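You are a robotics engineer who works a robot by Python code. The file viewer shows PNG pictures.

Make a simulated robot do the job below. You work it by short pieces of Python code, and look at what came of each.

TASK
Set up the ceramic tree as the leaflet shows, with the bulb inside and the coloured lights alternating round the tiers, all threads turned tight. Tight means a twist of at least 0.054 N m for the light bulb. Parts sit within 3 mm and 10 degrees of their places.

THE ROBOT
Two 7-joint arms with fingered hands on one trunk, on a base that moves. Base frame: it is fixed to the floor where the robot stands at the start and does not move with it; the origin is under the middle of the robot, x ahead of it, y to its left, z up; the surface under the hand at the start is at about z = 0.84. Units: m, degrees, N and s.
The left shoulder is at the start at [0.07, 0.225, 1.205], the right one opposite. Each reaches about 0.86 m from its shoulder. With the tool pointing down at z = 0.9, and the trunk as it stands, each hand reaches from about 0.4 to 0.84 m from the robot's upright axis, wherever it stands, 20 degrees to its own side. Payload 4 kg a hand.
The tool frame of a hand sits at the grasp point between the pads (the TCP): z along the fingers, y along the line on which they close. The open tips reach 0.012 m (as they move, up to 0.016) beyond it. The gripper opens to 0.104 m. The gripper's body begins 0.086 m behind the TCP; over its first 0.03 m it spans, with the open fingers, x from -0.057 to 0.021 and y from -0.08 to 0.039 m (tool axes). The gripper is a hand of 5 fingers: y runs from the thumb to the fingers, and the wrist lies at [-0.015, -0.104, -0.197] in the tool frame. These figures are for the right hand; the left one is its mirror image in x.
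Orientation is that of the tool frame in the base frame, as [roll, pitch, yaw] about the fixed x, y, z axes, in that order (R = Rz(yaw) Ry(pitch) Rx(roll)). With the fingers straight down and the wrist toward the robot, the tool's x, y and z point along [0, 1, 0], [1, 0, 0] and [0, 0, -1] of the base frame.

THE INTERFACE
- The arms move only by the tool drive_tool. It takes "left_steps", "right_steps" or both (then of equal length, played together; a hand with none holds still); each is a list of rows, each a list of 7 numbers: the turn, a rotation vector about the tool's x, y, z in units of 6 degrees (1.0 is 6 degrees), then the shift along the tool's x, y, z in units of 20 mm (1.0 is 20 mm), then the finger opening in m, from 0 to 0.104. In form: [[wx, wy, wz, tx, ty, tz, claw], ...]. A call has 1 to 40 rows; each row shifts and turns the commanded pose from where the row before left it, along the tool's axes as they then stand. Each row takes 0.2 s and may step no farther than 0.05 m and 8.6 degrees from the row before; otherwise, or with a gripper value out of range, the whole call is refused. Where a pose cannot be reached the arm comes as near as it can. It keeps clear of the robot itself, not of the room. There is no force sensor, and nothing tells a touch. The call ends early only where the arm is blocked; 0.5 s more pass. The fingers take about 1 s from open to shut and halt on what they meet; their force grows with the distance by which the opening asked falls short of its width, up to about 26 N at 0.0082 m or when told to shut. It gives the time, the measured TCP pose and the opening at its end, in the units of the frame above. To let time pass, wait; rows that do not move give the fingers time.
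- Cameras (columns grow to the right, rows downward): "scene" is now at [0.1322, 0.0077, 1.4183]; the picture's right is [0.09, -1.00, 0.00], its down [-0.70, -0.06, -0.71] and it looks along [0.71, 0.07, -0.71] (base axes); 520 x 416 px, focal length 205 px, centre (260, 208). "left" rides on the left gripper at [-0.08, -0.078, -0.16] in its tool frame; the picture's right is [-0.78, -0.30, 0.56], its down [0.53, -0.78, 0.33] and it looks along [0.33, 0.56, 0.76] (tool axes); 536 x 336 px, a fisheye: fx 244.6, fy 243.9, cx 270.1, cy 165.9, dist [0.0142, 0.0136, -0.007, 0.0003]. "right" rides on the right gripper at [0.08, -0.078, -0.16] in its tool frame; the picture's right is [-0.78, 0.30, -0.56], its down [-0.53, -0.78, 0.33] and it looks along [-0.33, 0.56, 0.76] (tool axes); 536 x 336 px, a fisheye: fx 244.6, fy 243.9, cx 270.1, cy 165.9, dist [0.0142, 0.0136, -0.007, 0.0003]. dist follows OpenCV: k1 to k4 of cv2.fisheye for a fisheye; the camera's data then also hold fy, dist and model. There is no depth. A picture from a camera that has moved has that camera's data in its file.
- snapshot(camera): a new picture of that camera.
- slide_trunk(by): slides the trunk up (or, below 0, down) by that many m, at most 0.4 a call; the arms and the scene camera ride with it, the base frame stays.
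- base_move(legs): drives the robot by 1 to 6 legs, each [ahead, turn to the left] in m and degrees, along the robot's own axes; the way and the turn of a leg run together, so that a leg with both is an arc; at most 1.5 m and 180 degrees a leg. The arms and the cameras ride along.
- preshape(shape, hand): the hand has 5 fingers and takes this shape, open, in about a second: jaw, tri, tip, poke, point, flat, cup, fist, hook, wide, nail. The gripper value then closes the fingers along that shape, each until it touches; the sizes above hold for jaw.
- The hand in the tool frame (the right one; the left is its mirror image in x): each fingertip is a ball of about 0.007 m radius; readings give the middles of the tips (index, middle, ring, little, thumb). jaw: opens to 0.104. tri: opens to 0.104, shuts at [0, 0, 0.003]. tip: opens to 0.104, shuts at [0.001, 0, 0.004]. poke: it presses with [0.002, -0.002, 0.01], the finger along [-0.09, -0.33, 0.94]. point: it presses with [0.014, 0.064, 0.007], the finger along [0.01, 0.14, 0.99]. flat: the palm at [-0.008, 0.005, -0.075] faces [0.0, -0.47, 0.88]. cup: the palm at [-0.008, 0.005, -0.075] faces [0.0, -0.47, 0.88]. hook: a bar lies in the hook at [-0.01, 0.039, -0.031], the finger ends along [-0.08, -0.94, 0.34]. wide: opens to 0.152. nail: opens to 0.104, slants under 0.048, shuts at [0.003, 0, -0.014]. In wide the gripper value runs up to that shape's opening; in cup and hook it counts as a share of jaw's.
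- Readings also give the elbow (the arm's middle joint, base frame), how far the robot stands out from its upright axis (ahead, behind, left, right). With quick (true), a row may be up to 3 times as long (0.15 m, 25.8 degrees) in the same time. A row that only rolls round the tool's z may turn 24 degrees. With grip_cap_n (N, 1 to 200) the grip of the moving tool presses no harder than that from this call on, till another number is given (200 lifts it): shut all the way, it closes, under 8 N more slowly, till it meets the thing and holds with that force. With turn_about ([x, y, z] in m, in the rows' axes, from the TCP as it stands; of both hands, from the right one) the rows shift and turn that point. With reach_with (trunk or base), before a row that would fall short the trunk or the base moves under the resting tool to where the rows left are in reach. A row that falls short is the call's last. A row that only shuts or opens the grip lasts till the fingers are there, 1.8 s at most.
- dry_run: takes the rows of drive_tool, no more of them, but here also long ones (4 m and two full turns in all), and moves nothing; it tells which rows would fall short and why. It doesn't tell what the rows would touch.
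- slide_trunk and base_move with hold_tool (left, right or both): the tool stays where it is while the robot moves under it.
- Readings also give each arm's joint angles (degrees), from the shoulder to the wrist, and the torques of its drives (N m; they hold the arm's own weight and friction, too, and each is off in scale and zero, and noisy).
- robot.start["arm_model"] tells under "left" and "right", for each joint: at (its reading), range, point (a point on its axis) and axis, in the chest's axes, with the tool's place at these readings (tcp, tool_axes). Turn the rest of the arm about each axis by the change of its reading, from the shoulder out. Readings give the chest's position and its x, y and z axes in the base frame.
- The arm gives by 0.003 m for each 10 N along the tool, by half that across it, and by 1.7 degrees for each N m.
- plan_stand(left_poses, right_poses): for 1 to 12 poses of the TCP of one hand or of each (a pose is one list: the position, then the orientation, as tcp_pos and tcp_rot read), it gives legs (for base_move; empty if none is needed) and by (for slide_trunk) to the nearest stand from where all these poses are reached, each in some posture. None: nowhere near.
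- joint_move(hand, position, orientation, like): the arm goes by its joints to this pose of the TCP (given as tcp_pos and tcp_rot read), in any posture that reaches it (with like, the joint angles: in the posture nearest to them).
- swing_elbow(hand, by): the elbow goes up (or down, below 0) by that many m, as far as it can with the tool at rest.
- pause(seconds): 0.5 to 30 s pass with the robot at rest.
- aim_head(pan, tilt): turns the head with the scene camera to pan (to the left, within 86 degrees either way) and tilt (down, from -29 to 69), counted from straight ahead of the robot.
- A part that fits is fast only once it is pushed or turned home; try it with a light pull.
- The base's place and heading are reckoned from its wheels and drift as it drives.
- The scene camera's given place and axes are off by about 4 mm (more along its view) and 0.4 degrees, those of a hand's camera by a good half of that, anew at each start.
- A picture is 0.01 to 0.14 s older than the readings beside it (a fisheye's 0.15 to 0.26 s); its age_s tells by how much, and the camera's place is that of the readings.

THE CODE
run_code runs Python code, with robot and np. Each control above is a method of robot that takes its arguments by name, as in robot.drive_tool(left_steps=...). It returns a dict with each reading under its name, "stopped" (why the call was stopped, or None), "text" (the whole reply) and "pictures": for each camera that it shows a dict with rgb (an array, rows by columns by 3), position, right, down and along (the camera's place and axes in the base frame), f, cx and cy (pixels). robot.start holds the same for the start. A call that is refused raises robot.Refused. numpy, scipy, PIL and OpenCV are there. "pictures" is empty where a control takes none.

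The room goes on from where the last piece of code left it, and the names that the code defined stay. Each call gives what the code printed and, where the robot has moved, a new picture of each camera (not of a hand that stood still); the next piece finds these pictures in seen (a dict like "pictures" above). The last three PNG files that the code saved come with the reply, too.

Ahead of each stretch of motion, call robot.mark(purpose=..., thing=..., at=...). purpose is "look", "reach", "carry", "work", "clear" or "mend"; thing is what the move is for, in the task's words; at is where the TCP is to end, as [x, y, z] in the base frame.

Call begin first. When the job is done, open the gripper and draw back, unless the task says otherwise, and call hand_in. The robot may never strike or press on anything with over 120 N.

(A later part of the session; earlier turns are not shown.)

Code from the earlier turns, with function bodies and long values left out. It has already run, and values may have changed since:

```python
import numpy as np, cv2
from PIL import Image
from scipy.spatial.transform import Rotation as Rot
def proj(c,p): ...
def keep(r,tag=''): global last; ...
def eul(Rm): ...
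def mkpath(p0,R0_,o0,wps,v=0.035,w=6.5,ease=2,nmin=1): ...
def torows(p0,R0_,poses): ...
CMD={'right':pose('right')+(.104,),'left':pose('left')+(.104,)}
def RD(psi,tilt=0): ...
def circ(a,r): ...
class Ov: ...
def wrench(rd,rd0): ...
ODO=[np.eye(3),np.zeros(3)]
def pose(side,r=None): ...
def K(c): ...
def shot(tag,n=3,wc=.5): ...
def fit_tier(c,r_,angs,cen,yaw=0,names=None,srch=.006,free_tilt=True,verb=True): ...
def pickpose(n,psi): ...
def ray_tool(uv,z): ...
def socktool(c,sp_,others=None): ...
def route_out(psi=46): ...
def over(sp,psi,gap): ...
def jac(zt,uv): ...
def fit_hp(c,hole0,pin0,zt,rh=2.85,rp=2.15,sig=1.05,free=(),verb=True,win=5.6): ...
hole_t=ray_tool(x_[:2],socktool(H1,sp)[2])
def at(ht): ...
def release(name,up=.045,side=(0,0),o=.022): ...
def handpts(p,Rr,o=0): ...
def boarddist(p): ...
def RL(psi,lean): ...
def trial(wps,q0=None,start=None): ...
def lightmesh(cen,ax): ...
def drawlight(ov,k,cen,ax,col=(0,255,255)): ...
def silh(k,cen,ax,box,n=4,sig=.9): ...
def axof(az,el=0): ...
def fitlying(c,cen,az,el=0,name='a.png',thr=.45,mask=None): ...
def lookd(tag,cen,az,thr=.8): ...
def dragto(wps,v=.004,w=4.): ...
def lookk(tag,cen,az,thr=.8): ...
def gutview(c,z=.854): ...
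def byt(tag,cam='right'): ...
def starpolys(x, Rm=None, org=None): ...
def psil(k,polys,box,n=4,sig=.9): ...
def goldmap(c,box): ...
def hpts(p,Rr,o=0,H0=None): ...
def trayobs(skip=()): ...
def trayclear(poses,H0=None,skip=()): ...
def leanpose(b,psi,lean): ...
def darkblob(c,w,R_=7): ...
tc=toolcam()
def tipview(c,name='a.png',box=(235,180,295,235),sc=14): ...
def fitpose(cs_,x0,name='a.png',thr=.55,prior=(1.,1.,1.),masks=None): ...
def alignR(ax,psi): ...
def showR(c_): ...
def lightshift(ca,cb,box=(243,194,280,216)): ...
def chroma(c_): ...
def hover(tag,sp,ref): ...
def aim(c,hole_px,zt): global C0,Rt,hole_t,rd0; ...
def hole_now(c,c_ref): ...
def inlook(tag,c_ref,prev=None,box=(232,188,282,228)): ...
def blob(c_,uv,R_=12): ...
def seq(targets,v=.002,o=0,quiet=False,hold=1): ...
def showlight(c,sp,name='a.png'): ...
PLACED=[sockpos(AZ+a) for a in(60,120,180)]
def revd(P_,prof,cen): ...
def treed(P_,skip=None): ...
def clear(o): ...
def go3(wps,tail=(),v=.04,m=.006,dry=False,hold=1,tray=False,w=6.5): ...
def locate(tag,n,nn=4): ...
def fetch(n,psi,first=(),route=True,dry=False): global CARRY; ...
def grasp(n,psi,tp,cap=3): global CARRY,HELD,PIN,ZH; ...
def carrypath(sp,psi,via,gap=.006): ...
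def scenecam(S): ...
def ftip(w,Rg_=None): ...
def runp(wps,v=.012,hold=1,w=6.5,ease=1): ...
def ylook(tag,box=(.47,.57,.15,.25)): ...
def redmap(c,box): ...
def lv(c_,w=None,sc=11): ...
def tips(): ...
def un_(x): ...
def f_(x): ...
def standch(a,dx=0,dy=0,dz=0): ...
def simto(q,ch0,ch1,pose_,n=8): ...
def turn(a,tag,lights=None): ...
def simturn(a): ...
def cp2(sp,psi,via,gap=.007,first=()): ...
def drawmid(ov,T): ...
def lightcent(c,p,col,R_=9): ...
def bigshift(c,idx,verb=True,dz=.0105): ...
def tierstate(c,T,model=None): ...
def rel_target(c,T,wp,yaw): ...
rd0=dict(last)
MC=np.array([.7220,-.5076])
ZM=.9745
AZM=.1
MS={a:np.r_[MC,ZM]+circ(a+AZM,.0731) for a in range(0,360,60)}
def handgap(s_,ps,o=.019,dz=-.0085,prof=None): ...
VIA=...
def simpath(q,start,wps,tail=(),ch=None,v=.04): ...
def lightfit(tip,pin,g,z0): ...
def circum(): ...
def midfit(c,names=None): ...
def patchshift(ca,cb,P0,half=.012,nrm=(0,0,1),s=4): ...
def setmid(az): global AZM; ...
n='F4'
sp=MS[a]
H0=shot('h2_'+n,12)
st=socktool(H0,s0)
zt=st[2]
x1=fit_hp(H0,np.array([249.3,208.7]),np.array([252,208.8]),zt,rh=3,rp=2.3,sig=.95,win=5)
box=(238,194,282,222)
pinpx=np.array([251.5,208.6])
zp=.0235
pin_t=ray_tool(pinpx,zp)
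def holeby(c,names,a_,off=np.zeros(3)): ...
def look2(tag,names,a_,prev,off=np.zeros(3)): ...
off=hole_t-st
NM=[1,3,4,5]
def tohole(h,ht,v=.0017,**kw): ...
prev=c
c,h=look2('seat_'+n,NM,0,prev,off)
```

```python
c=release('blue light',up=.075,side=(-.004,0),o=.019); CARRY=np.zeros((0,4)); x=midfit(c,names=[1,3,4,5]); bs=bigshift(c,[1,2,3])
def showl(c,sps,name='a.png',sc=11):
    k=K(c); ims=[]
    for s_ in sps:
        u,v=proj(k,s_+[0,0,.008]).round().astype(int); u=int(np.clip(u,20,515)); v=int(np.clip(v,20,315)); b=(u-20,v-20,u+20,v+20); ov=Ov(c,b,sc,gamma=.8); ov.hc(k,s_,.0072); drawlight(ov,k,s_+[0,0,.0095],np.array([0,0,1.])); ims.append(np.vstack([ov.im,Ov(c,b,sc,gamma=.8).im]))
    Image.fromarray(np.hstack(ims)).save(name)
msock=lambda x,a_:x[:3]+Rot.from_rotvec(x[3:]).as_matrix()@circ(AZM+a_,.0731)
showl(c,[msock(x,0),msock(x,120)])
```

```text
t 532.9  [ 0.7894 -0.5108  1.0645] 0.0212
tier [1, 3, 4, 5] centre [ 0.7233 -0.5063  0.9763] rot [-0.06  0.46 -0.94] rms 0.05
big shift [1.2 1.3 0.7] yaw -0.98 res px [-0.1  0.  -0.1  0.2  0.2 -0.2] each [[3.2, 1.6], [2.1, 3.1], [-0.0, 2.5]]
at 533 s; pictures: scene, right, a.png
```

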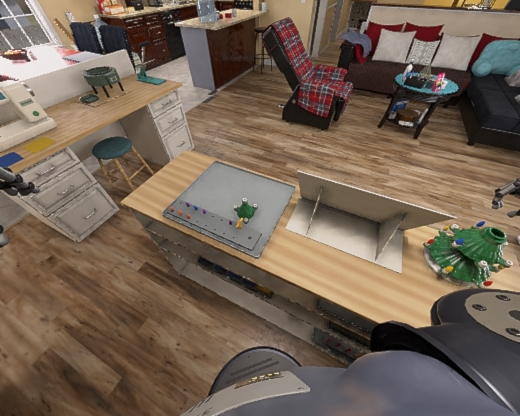

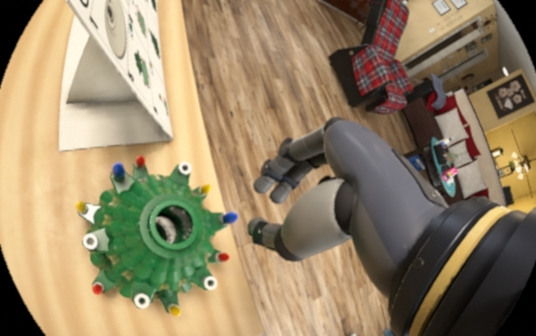

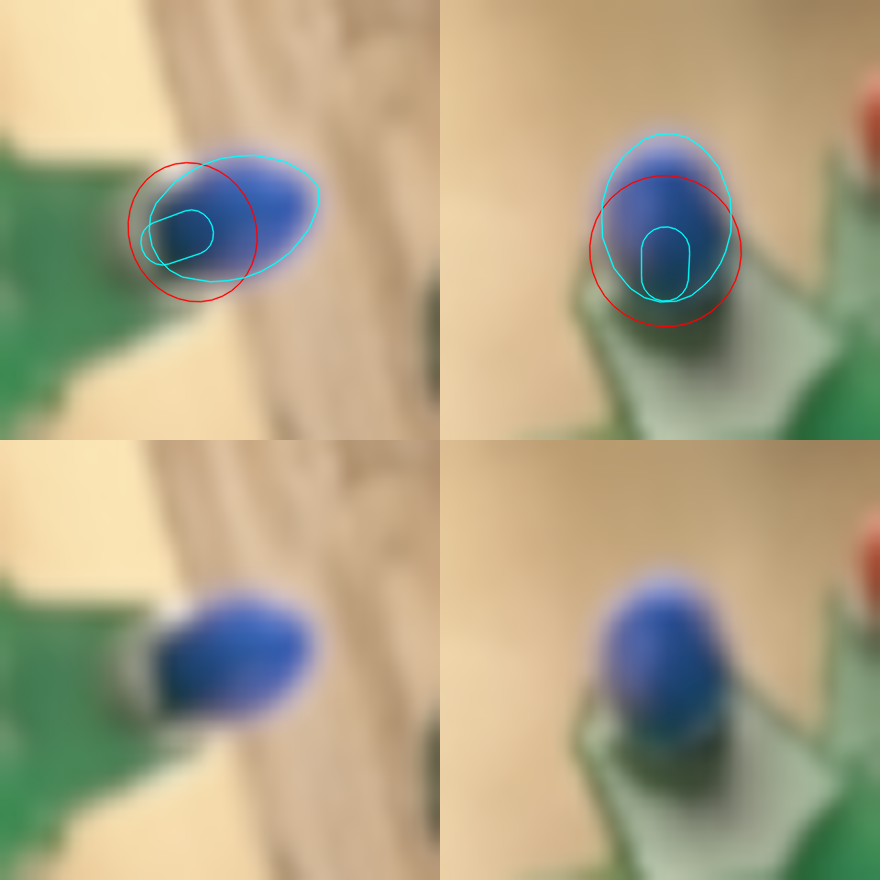

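```python
PLACED.append(sp.copy()); SKIP=None; MC=np.array([.7225,-.5072]); setmid(-1.8)
n='K2'; pg,Rg=pickpose(n,55); robot.mark(purpose='reach',thing='blue light',at=[float(x) for x in pg])
r=go3([([.70,-.50,1.075],RD(47),.022),([.58,-.455,1.035],RD(45),.022)]+route_out()+[([.505,.335,.94],RD(52),.022)],tray=(n,))
assert simturn(16)>.015
c=turn(16,'turn'+n)
```

```text
30 rows every row is in reach | elb 54 fore 74 wr 91 cam 160 hand 64 tree 28 | err 0 20:56 8:135 -108:-56 44:138 -23:26 -75:63 46:101 step 14
   nearest thing 29 mm (4, (np.int64(5), np.int64(12))) lowest knuckle 0.9290 cam [0.393 0.323 1.1  ]
t 539.1  pos [0.5047 0.3346 0.9398] err [-0.3 -0.4 -0.2] open 0.0239 q [57.7, 9.1, -66.5, 66.8, 27.5, -65.3, 48.2]
turn sim elb 44 fore 64 wr 194 cam 316 hand 231 tree 200 | err 0 51:57 12:33 -66:-61 69:86 27:27 -71:-66 49:57 step 3
t 542.3  [0.0316, -0.13, 60.2] pos [0.5058 0.3328 0.9388] q [50.3, 32.5, -60.2, 86.3, 26.6, -71.0, 57.1] open 0.0239
pnp n 9 d mm [-4.3  3.5 -0.1] deg [0.01 0.01 0.68] rms px 0.15
pnp n 9 d mm [ 0. -0. -0.] deg [0.01 0.01 0.  ] rms px 0.15
ODO [ 1.2321 -0.8833] 0.6 pose [0.5021 0.3366 0.9383] psi 52.42 tilt [0.01 0.03 0.  ]
at 542 s; pictures: scene, right, left
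```

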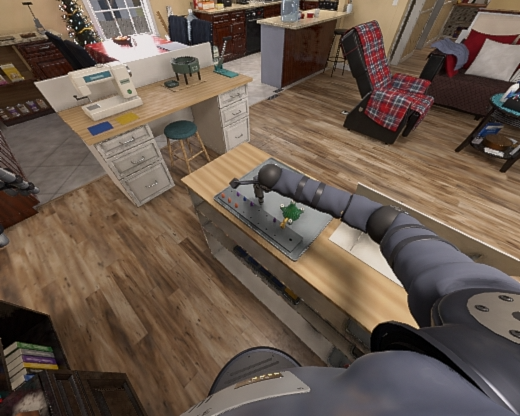

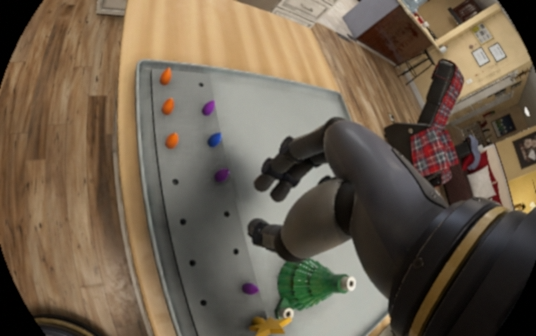

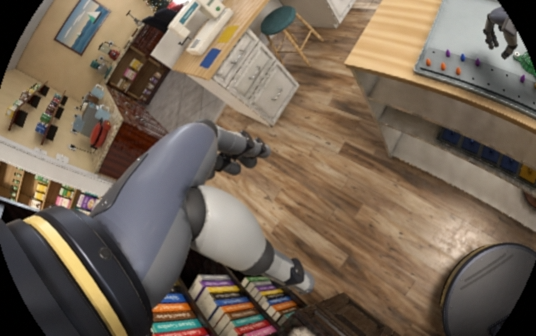

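```python
for ps in (40,45,50,55):
    pg,Rg=pickpose(n,ps); trayclear([(pg,Rg,.021)],skip=(n,))
psi=48; c,tp,e=fetch(n,psi,route=False)
```

```text
nearest thing 10 mm (0, (np.int64(1), np.int64(6))) lowest knuckle 0.8618 cam [0.392 0.439 1.033]
   nearest thing 8 mm (0, (np.int64(1), np.int64(6))) lowest knuckle 0.8618 cam [0.392 0.429 1.033]
   nearest thing 6 mm (0, (np.int64(1), np.int64(6))) lowest knuckle 0.8618 cam [0.392 0.419 1.033]
   nearest thing 5 mm (0, (np.int64(1), np.int64(6))) lowest knuckle 0.8618 cam [0.393 0.41  1.033]
6 rows every row is in reach | elb 48 fore 68 wr 204 cam 327 hand 242 tree 200 | err 0 51:57 14:31 -62:-60 53:84 24:26 -71:-60 55:57 step 12
   nearest thing 17 mm (4, (np.int64(1), np.int64(7))) lowest knuckle 0.8858 cam [0.392 0.423 1.057]
t 543.8  pos [0.5026 0.4277 0.8958] err [-2.   0.6 -1. ] open 0.0239 q [56.1, 13.7, -60.7, 53.2, 22.8, -60.5, 54.6]
pnp n 7 d mm [ 1.5 -1.7  0.4] deg [ 0.07  0.04 -0.23] rms px 0.42
   K2 in tool [ 0.9  1.1 27.9]
at 544 s; pictures: scene, right
```

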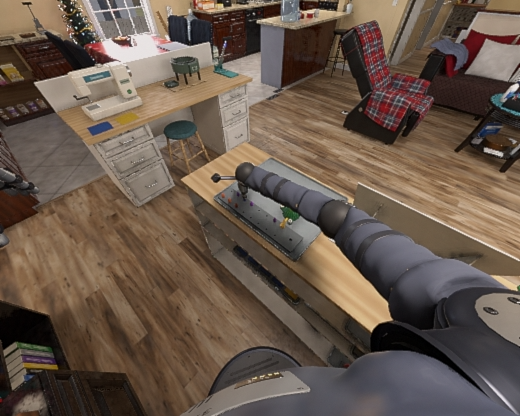

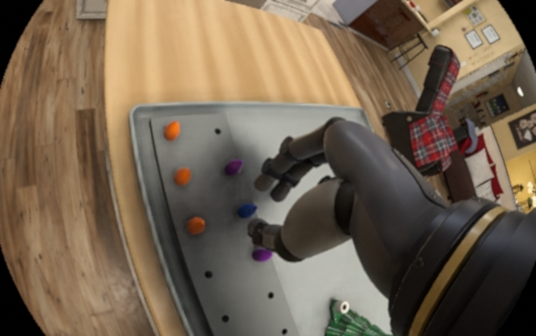

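```python
a=240; sp=MS[a]; DEST=sp+[0,0,.016]; c2=grasp(n,46,tp,cap=7)
```

```text
5 rows every row is in reach | elb 108 fore 127 wr 271 cam 399 hand 323 tree 200 | err 0 55:56 12:14 -61:-61 49:53 21:22 -60:-58 55:57 step 2
t 545.0  pos [0.5036 0.4282 0.8726] err [-1.   1.1 -0.2] open 0.0224 q [55.2, 11.2, -60.8, 47.9, 20.8, -57.8, 56.6]
pnp n 6 d mm [ 1.6 -1.8  0.4] deg [0.13 0.06 0.19] rms px 0.34
   K2 in tool [0.9 0.3 4.7]
t 546.1 open 0.0057 tips [[8.9, 8.0, 3.4], [-8.0, 7.8, 4.2], [0.7, -12.1, 3.5]] 
pnp n 6 d mm [ 1.6 -1.3 -0.1] deg [ 0.05  0.03 -0.29] rms px 0.43
   K2 in tool [ 0.5 -0.4  4.6]
t 547.4 stopped None pos [0.5043 0.429  0.9073] err mm [-0.3  1.9  0.5] deg [-0.1  0.1 -0.1] open 0.0039 q [57.4, 13.6, -61.5, 53.7, 23.1, -62.8, 57.0]
   tips [[8.9, 8.0, 3.4], [-8.6, 7.2, 4.7], [-0.3, -10.1, 3.4]] held [ 0.7 -0. ] 4.7
at 547 s; pictures: scene, right, a.png
```

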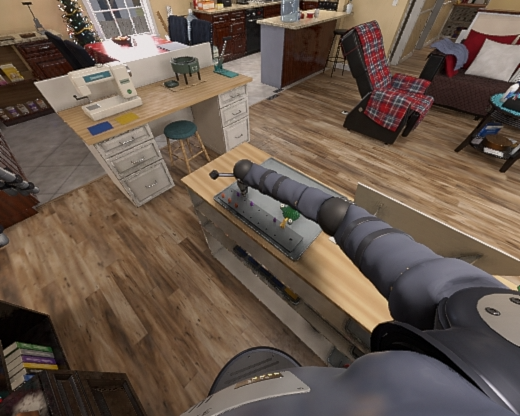

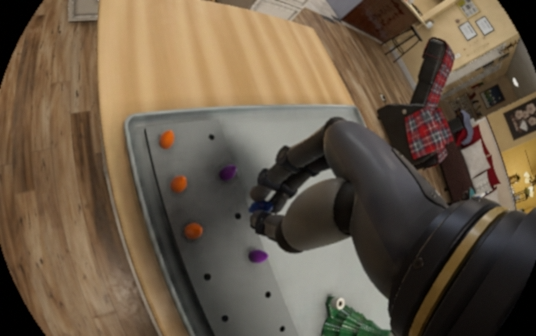

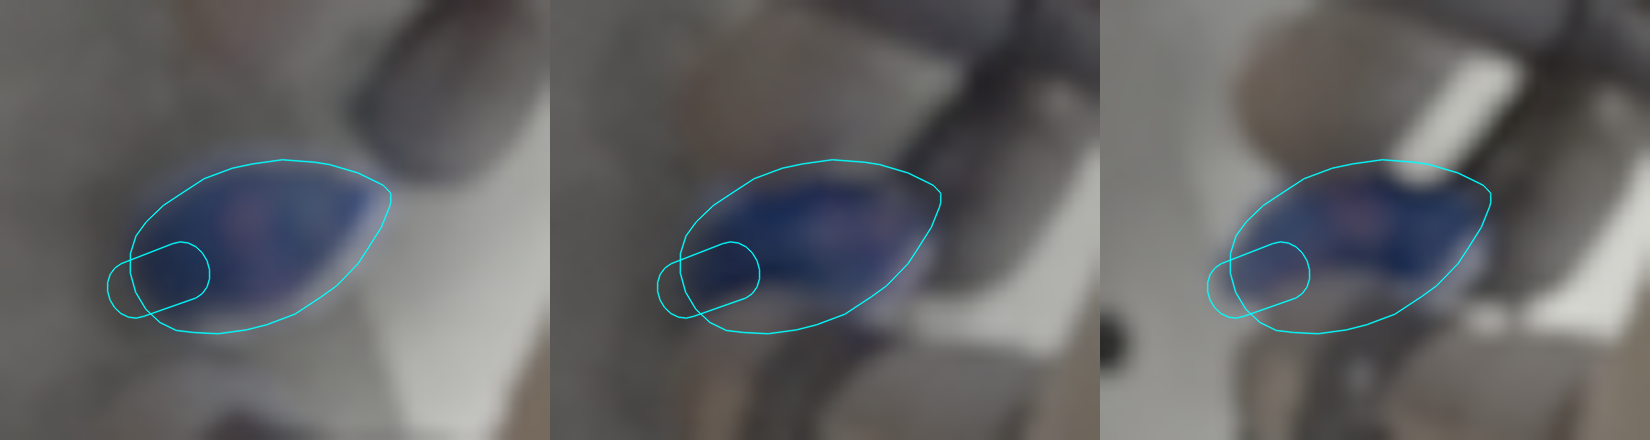

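```python
def heading(): return last['robot x, y, heading'][2]+eul(ODO[0])[2]
r=go3([([.525,.40,.92],RD(48),0),([.53,.335,.932],RD(50),0)],v=.025,tray=(n,))
c3=shot('mid'+n,6); print(lightshift(c2,c3),last['right_opening'],heading())
assert last['right_opening']>.001 and simturn(44.6-heading())>.015
c=turn(round(44.6-heading(),1),'back'+n); print(lightshift(c3,c),heading())
Image.fromarray(np.hstack([Ov(c2,(232,188,282,228),14,gamma=.6).im,Ov(c,(232,188,282,228),14,gamma=.6).im])).save('a.png')
```

```text
8 rows every row is in reach | elb 42 fore 62 wr 180 cam 303 hand 222 tree 200 | err 0 50:57 15:33 -61:-59 56:83 23:27 -69:-63 55:57 step 6
   nearest thing 27 mm (1, (np.int64(17), np.int64(9))) lowest knuckle 0.8978 cam [0.417 0.327 1.092]
t 549.2  pos [0.529  0.336  0.9325] err [-1.   1.   0.5] open 0.0039 q [49.8, 32.7, -58.2, 82.6, 26.6, -69.3, 55.7]
(array([-0.31,  0.3 ]), np.float32(-0.6), 0.952) 0.0039 60.79674590182657
turn sim elb 48 fore 68 wr 180 cam 303 hand 222 tree 200 | err 0 51:58 9:30 -64:-59 62:81 26:27 -69:-63 47:55 step 3
t 552.3  [0.0295, -0.131, 44.3] pos [0.5263 0.3387 0.9313] q [57.7, 8.6, -64.7, 62.2, 26.8, -63.2, 46.9] open 0.0036
pnp n 8 d mm [ 3.6 -3.9  0.5] deg [ 0.05  0.02 -0.97] rms px 0.18
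pnp n 8 d mm [ 0.  -0.1  0.1] deg [0.03 0.02 0.02] rms px 0.17
ODO [-0.697  3.831] -0.35 pose [0.53   0.3347 0.9322] psi 49.45 tilt [ 0.2  -0.11 -0.  ]
(array([ 0.53, -0.33]), np.float32(2.2), 0.971) 43.949552022205495
at 552 s; pictures: scene, right, left, a.png
```

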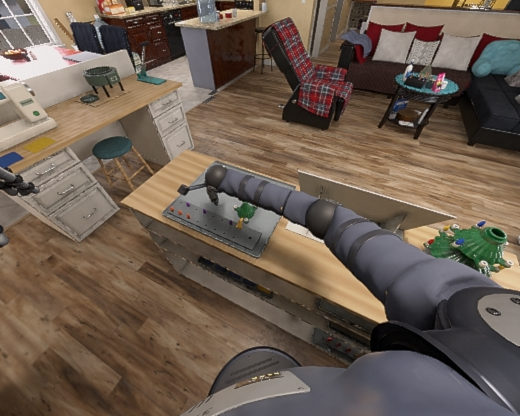

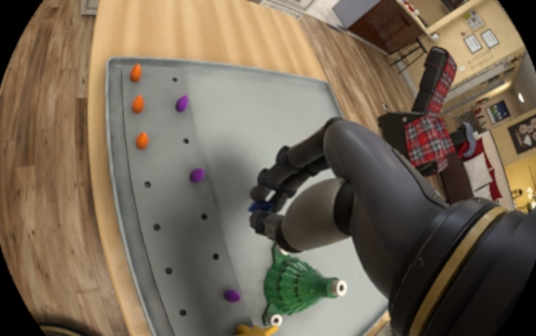

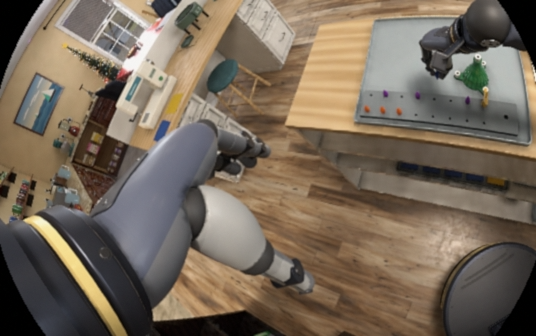

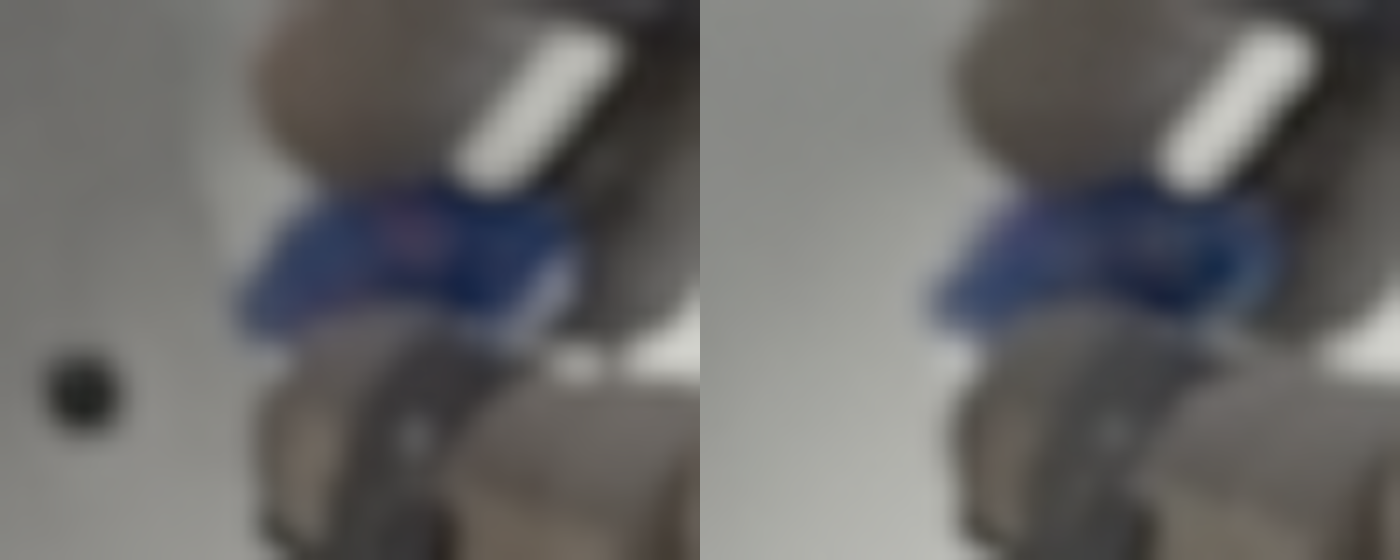

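```python
SKIP=sp; PIN=np.array([.0006,.0012]); ZH=.0053; robot.mark(purpose='carry',thing='blue light',at=[float(x) for x in DEST])
r=go3(*cp2(sp,-28,VIA[a],gap=.008,first=[([.51,.27,.962],RD(48),0)]),v=.039)
H0,st=hover('h_'+n,sp,c); print(last['right_opening'],(np.array(last['right_fingertips'])[[0,1,4]]*1e3).round(1).tolist(),circum())
```

```text
37 rows every row is in reach | elb 52 fore 72 wr 95 cam 81 hand 70 tree 18 | err 0 5:59 10:139 -110:-57 66:138 -35:27 -78:14 48:160 step 12
t 559.9  pos [ 0.6825 -0.5696  1.0044] err [-0.1 -0.3 -2.9] open 0.0034 q [9.6, 121.0, -85.1, 93.0, 14.9, -7.2, 144.8]
plate [0. 0. 0.] 0.3 gap 6.4 pred hole px [246.  211.5] pin px [249.7 209.9]
0.0034 [[8.9, 8.0, 3.4], [-8.6, 7.2, 4.7], [0.0, -9.9, 3.0]] [0.4499 1.0389]
at 560 s; pictures: scene, right, a.png
```

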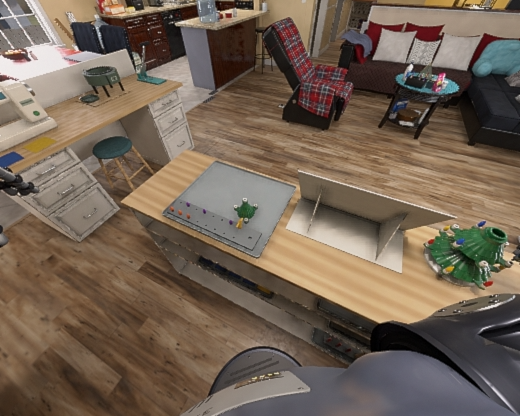

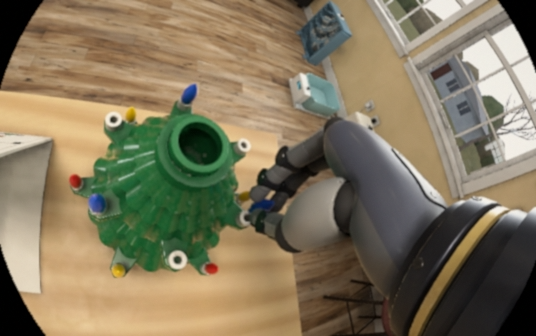

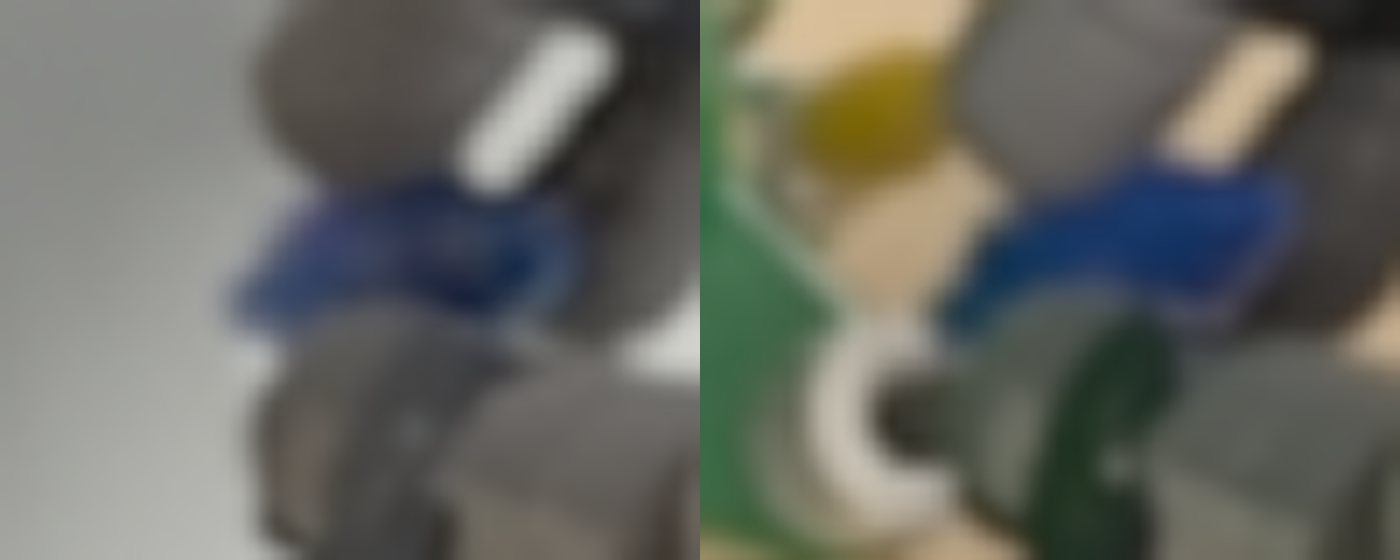

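```python
H0=shot('h2_'+n,12); NM=[1,3,5]; x=fit_tier(H0,.0731,[AZM+60*i for i in range(6)],np.r_[MC,ZM],names=NM,srch=.009); s0=msock(x,a); st=socktool(H0,s0); zt=st[2]; print(st*1e3,proj(tc,st))
x1=fit_hp(H0,proj(tc,st),None,zt,rh=3,sig=.95,win=4.2)
box=(238,196,282,226); ov=Ov(H0,box,20,gamma=.6); h=ray_tool(x1[:2],zt); ov.hc(tc,h,.003); ov.hc(tc,h,.0072)
cen,ax=lightfit([274.3,202.5],[250.3,210.8],circum(),6.); drawlight(ov,tc,cen,ax)
Image.fromarray(np.hstack([Ov(H0,box,20,gamma=.6).im,ov.im])).save('a.png'); print(h*1e3)
```

```text
tier [1, 3, 5] centre [ 0.7175 -0.5083  0.9724] rot [ 0.02 -1.04 -0.26] rms 0.09
[-2.52   -3.4184 33.9479] [245.8413 217.6674]
hole [246.08 217.73] pin [0. 0.] r [3.   2.15 0.95] rms 7.7
light [-0.06  0.46  6.02 -0.02  0.  ] [-0.1 -0.3 -0.1 -0.2 -0.5 -0.6  0. ] tilt 0.9 pin end [ 0.2  0.4 23.8]
[-2.7617 -3.3561 33.9479]
at 560 s; pictures: a.png
```

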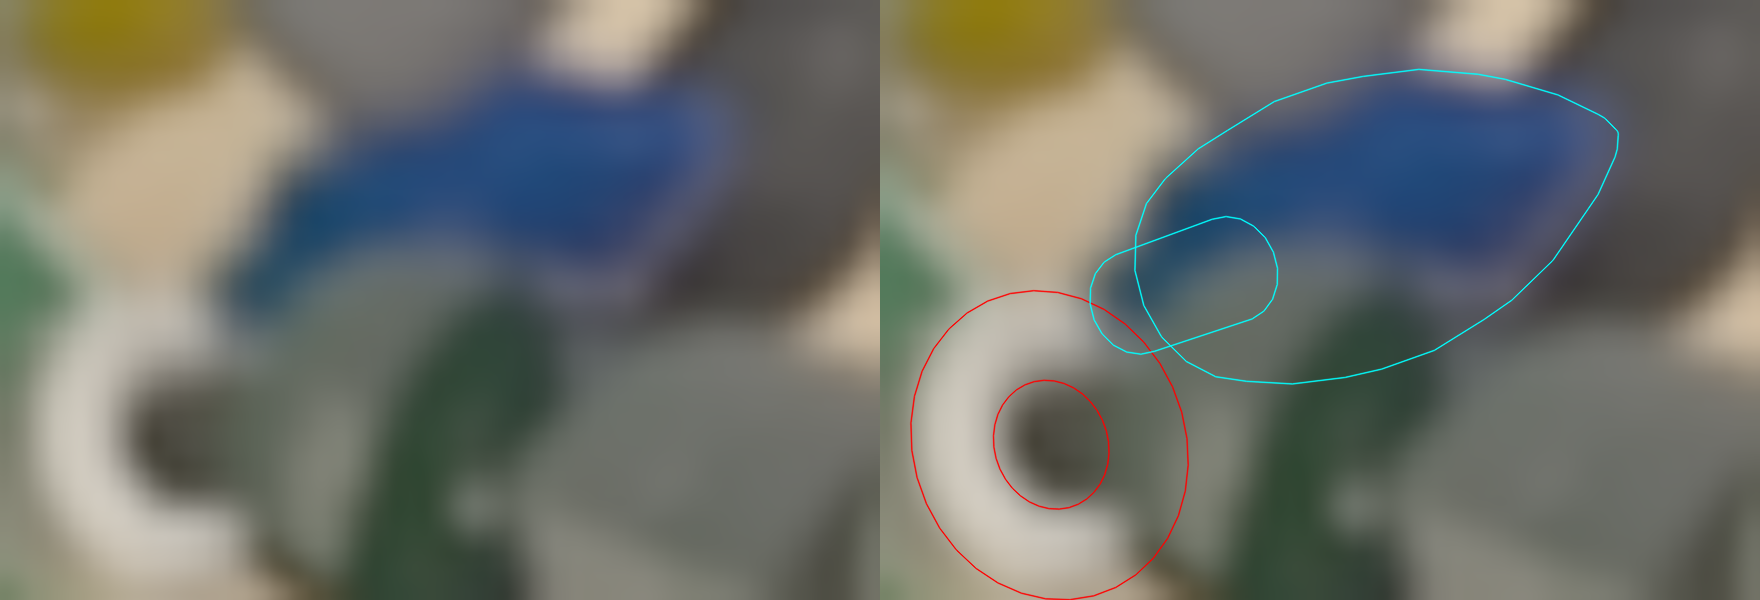

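```python
def retree(x):
    """turn the odometry frame about the tray so that the tree fit x lands on the tree's known place"""
    pv=np.array([.52,.33,0]); u=x[:2]-pv[:2]; w=MC-pv[:2]; th=np.arctan2(w[1],w[0])-np.arctan2(u[1],u[0]); Rz=Rot.from_rotvec([0,0,th]).as_matrix(); t=pv-Rz@pv
    ODO[0],ODO[1]=Rz@ODO[0],Rz@ODO[1]+t; p,Rr,o=CMD['right']; CMD['right']=(Rz@p+t,Rz@Rr,o); print('odo turned',np.degrees(th).round(2))
retree(x); H0=shot('h3_'+n,10); c=H0; rd0=dict(last)
h=holeby(H0,NM,a); off=ray_tool([246.6,217.7],h[2])-h; h=h+off; print(off*1e3)
pin_t=ray_tool([250.4,210.8],.024); box=(238,194,282,222)
p,Rr,_=CMD['right']; d=c['tool'][1]@(h-pin_t-[0,0,.0035]); seq([p+d*[1,1,.4],p+d],v=.0025); c,h=look2('in_'+n,NM,a,H0,off); print(pin_t*1e3)
```

```text
odo turned 0.34
tier [1, 3, 5] centre [ 0.7225 -0.5071  0.9724] rot [ 0.02 -1.04  0.08] rms 0.09
   hole in tool [-2.5 -3.4 33.9] px [245.8 217.7] F [0. 0. 0.] open 0.0034 [0.4 1. ]
[-0.7137  0.339   0.    ]
t 561.1  pos [ 0.6837 -0.5693  0.9991] err [ 0.4  0.2 -1.7]
tier [1, 3, 5] centre [ 0.722  -0.5062  0.9728] rot [ 0.08 -1.2   0.03] rms 0.08
   hole in tool [ 0.4 -0.  27.7] px [247.8 211.8] F [ 2.1 -0.5 -3.3] open 0.0024 [0.4 1. ]
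[-0.0332  0.4444 24.    ]
at 561 s; pictures: scene, right, a.png
```

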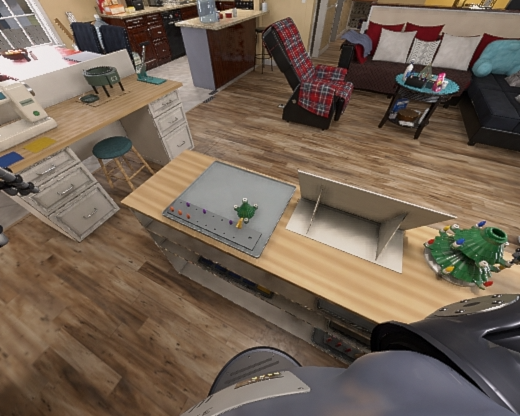

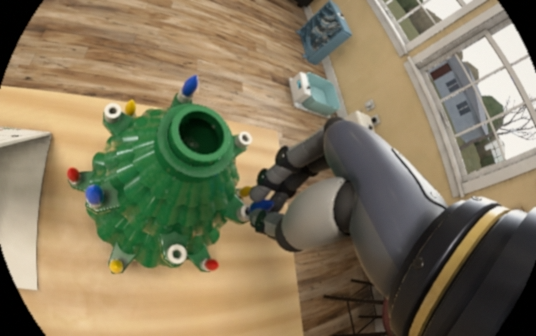

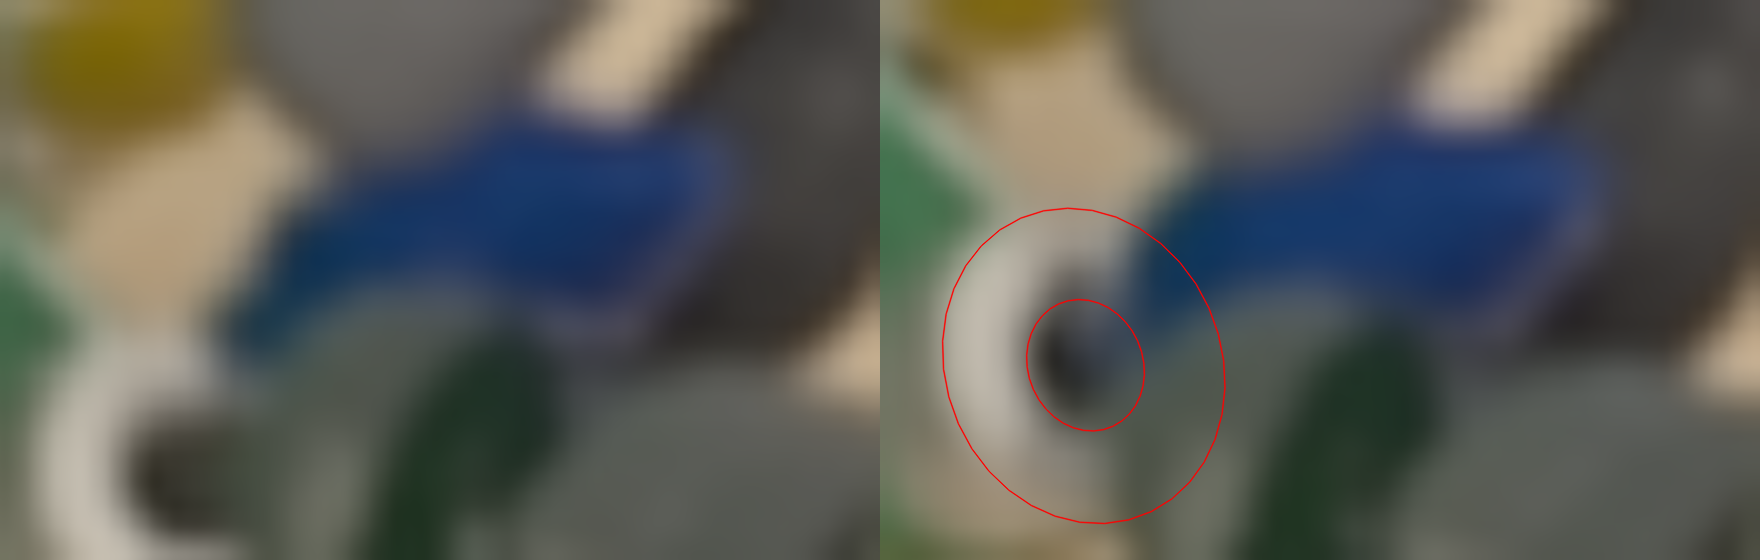

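```python
rd0=dict(last); tohole(h,[.0002,.0003,.0208]); prev=c; c,h=look2('in2_'+n,NM,a,prev,off); print(lightshift(prev,c))
```

```text
t 562.4  err [-0.7  1.8 -1.9]
tier [1, 3, 5] centre [ 0.7225 -0.5051  0.9725] rot [ 0.06 -0.72 -0.01] rms 0.04
   hole in tool [ 0.4  1.  19.7] px [252.7 209.2] F [-0.2 -0.1  0.8] open 0.0024 [0.5 1. ]
(array([ 0.21, -0.14]), np.float32(2.3), 0.967)
at 562 s; pictures: scene, right, a.png
```

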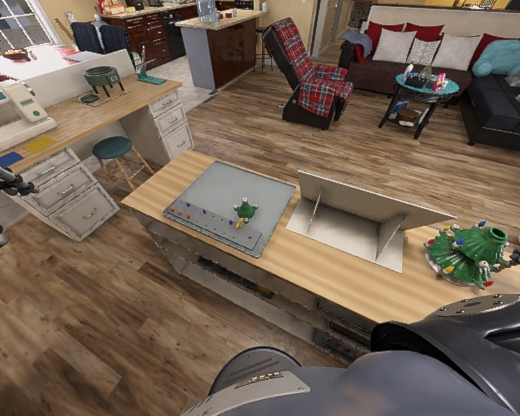

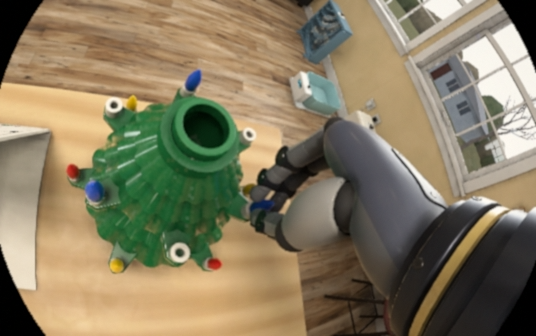

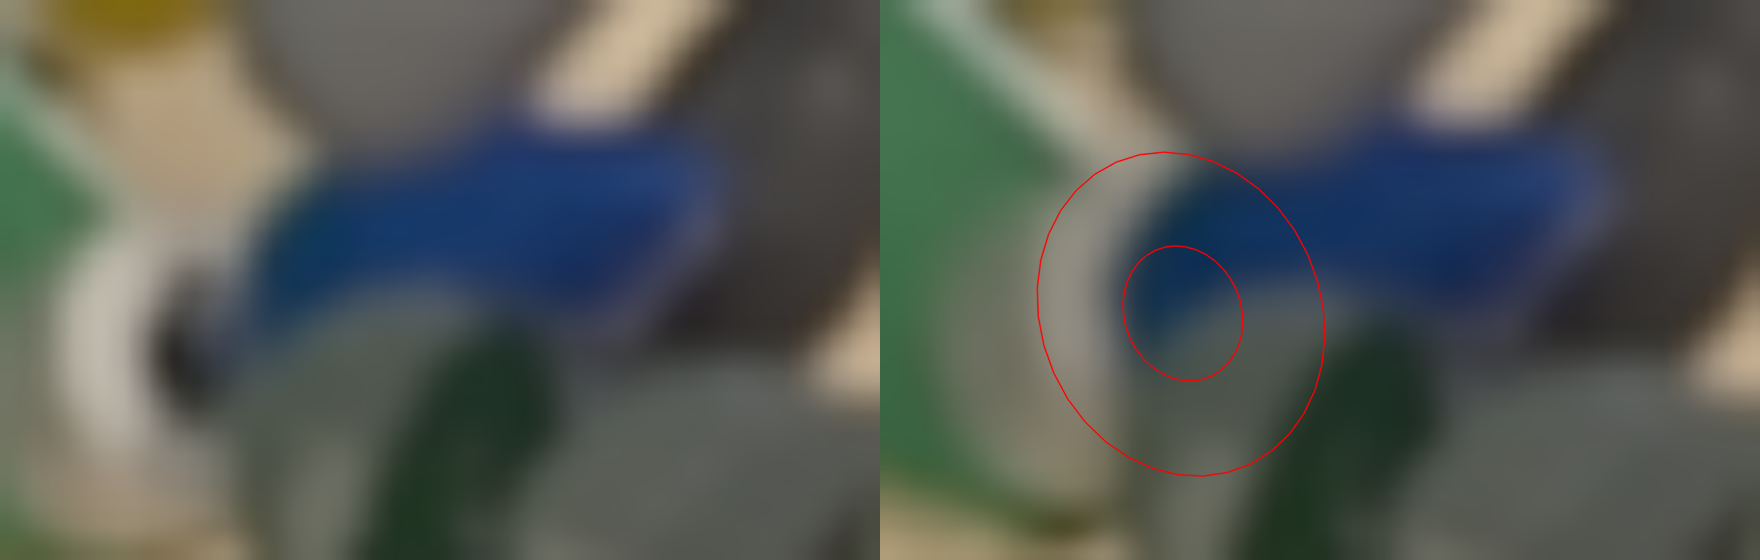

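```python
robot.mark(purpose='work',thing='blue light',at=[float(x) for x in sp+[0,0,.015]])
tohole(h,[.0003,.0008,.0163]); prev=c; c,h=look2('seat_'+n,NM,a,prev,off); print(lightshift(prev,c))
```

```text
t 563.3  err [-0.9 -1.3 -0.2]
tier [1, 3, 5] centre [ 0.7219 -0.5074  0.9753] rot [ 1.18 -0.71 -0.17] rms 0.04
   hole in tool [ 0.3  0.6 16.5] px [254.5 208.9] F [-0.5  0.3 -1.1] open 0.0024 [0.5 1. ]
(array([ 0.22, -0.08]), np.float32(0.6), 0.989)
at 563 s; pictures: scene, a.png
```

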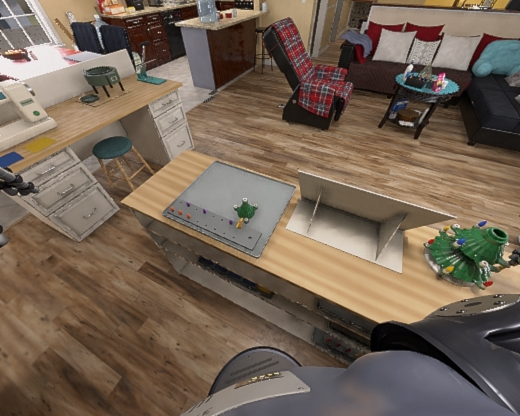

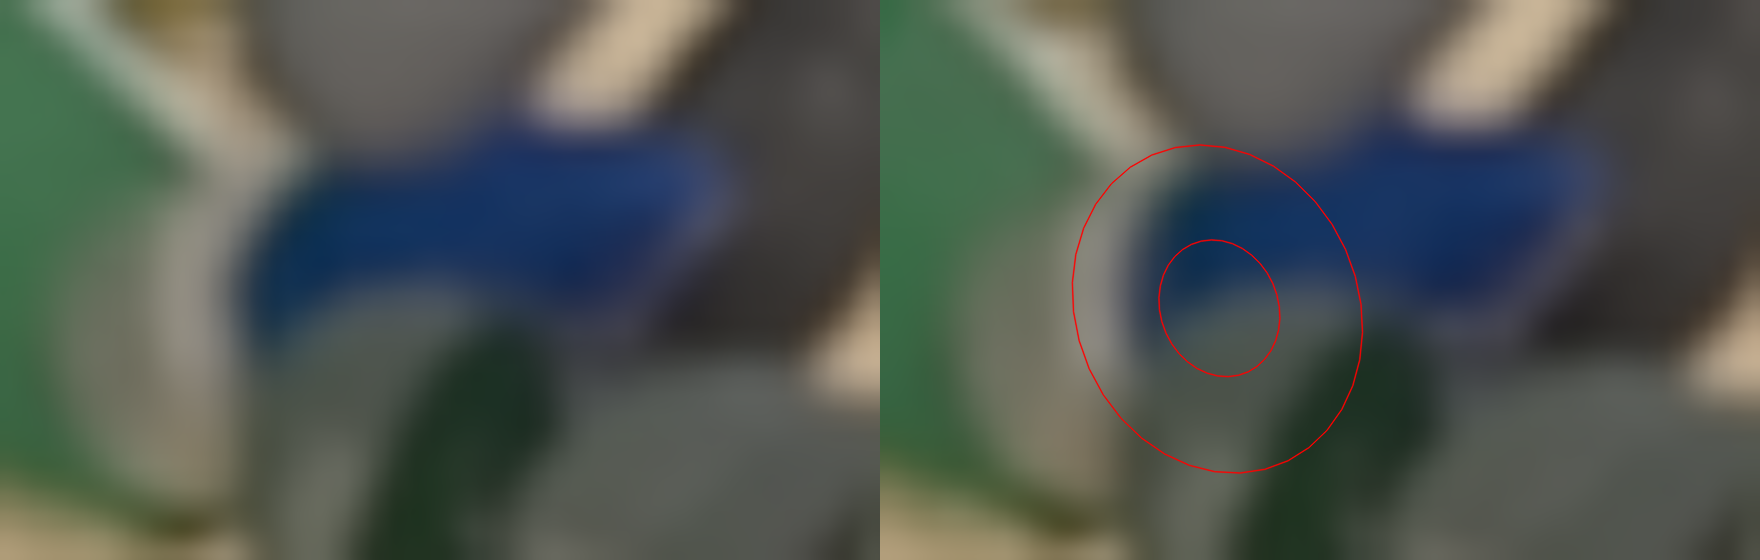

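```python
c=release('blue light',up=.055,side=(-.012,.0),o=.019); CARRY=np.zeros((0,4)); x=midfit(c,names=NM); bs=bigshift(c,[1,2,3]); showl(c,[msock(x,0),msock(x,120),msock(x,240)])
```

```text
t 566.4  [ 0.6704 -0.5697  1.0438] 0.0184
tier [1, 3, 5] centre [ 0.7231 -0.507   0.9741] rot [-0.17 -0.16 -0.43] rms 0.01
big shift [ 0.7  0.7 -0.6] yaw -0.93 res px [-0.2 -0.1  0.   0.2  0.1 -0.2] each [[2.1, 0.4], [1.7, 2.1], [-0.3, 2.4]]
at 566 s; pictures: scene, right, a.png
```

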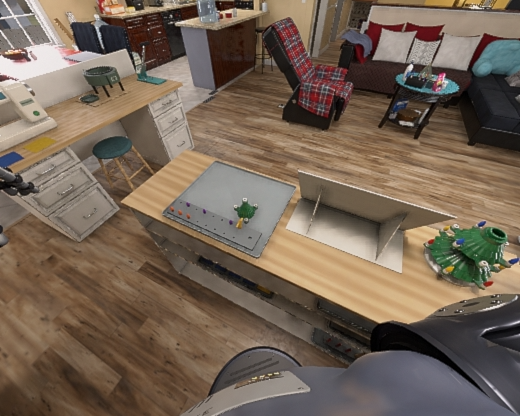

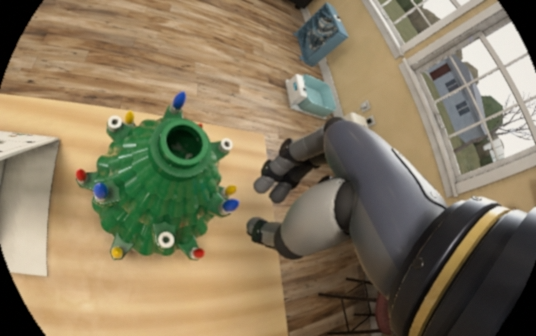

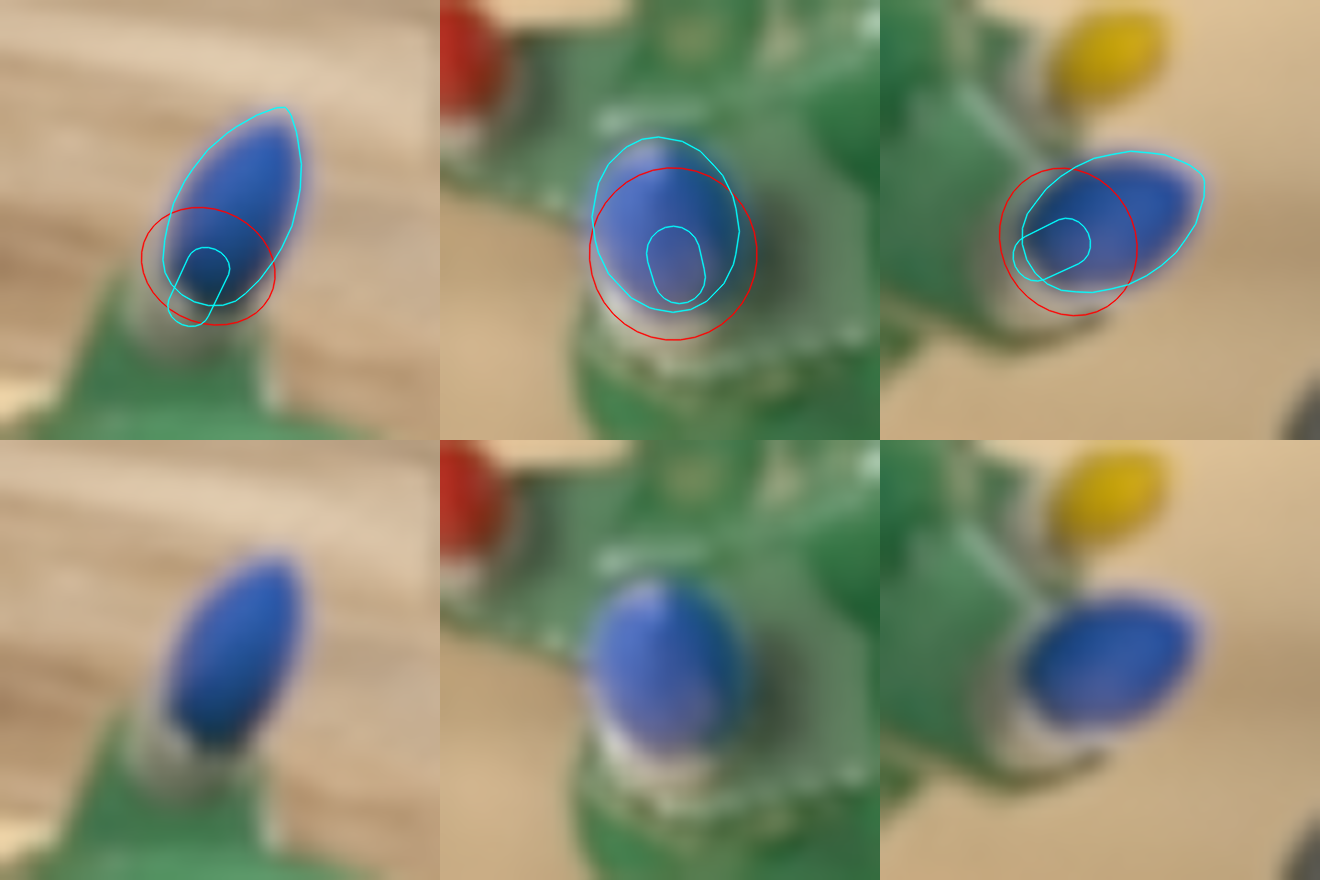

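```python
PLACED.append(sp.copy()); SKIP=None; setmid(-2.2)
n='F2'; pg,Rg=pickpose(n,58); robot.mark(purpose='reach',thing='orange light',at=[float(x) for x in pg])
r=go3([([.605,-.555,1.04],RD(-5),.022),([.555,-.46,1.005],RD(28),.022)]+route_out()+[([.485,.335,.94],RD(55),.022)],tray=(n,))
assert simturn(12)>.015
c=turn(12,'turn'+n)
psi=58; c,tp,e=fetch(n,psi,route=False)
```

```text
32 rows every row is in reach | elb 61 fore 81 wr 91 cam 104 hand 69 tree 32 | err 0 13:56 8:139 -111:-50 70:137 -24:26 -76:11 44:142 step 12
   nearest thing 26 mm (4, (np.int64(5), np.int64(10))) lowest knuckle 0.9290 cam [0.373 0.318 1.1  ]
t 573.7  pos [0.483  0.333  0.9406] err [-2.  -2.   0.6] open 0.0211 q [54.9, 8.8, -63.8, 70.6, 25.0, -67.0, 45.8]
turn sim elb 63 fore 83 wr 203 cam 325 hand 240 tree 200 | err 0 50:55 10:25 -63:-59 71:84 25:25 -71:-67 46:52 step 2
t 576.6  [0.0263, -0.1299, 56.4] pos [0.4849 0.3313 0.9402] q [50.3, 26.0, -60.1, 84.8, 25.3, -71.0, 52.4] open 0.0211
pnp n 8 d mm [-3.4  1.7 -0.7] deg [0.05 0.02 0.21] rms px 0.19
pnp n 8 d mm [ 0.1 -0.1 -0.1] deg [0.05 0.01 0.03] rms px 0.18
ODO [-0.5986  0.2644] 0.23 pose [0.483  0.3339 0.9397] psi 55.37 tilt [ 0.21 -0.17  0.  ]
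7 rows every row is in reach | elb 65 fore 85 wr 210 cam 333 hand 248 tree 200 | err 0 51:56 8:25 -63:-60 54:83 25:25 -71:-58 47:52 step 11
   nearest thing 15 mm (5, (np.int64(1), np.int64(3))) lowest knuckle 0.8860 cam [0.344 0.403 1.057]
t 578.4  pos [0.4519 0.4258 0.8965] err [-2.6 -0.4 -0.5] open 0.0211 q [55.1, 7.6, -61.7, 54.7, 23.5, -58.4, 46.2]
pnp n 4 d mm [ 2.  -0.3  0.5] deg [0.06 0.04 0.03] rms px 0.33
   F2 in tool [ 0.4  0.5 28.7]
at 578 s; pictures: scene, right, left
```

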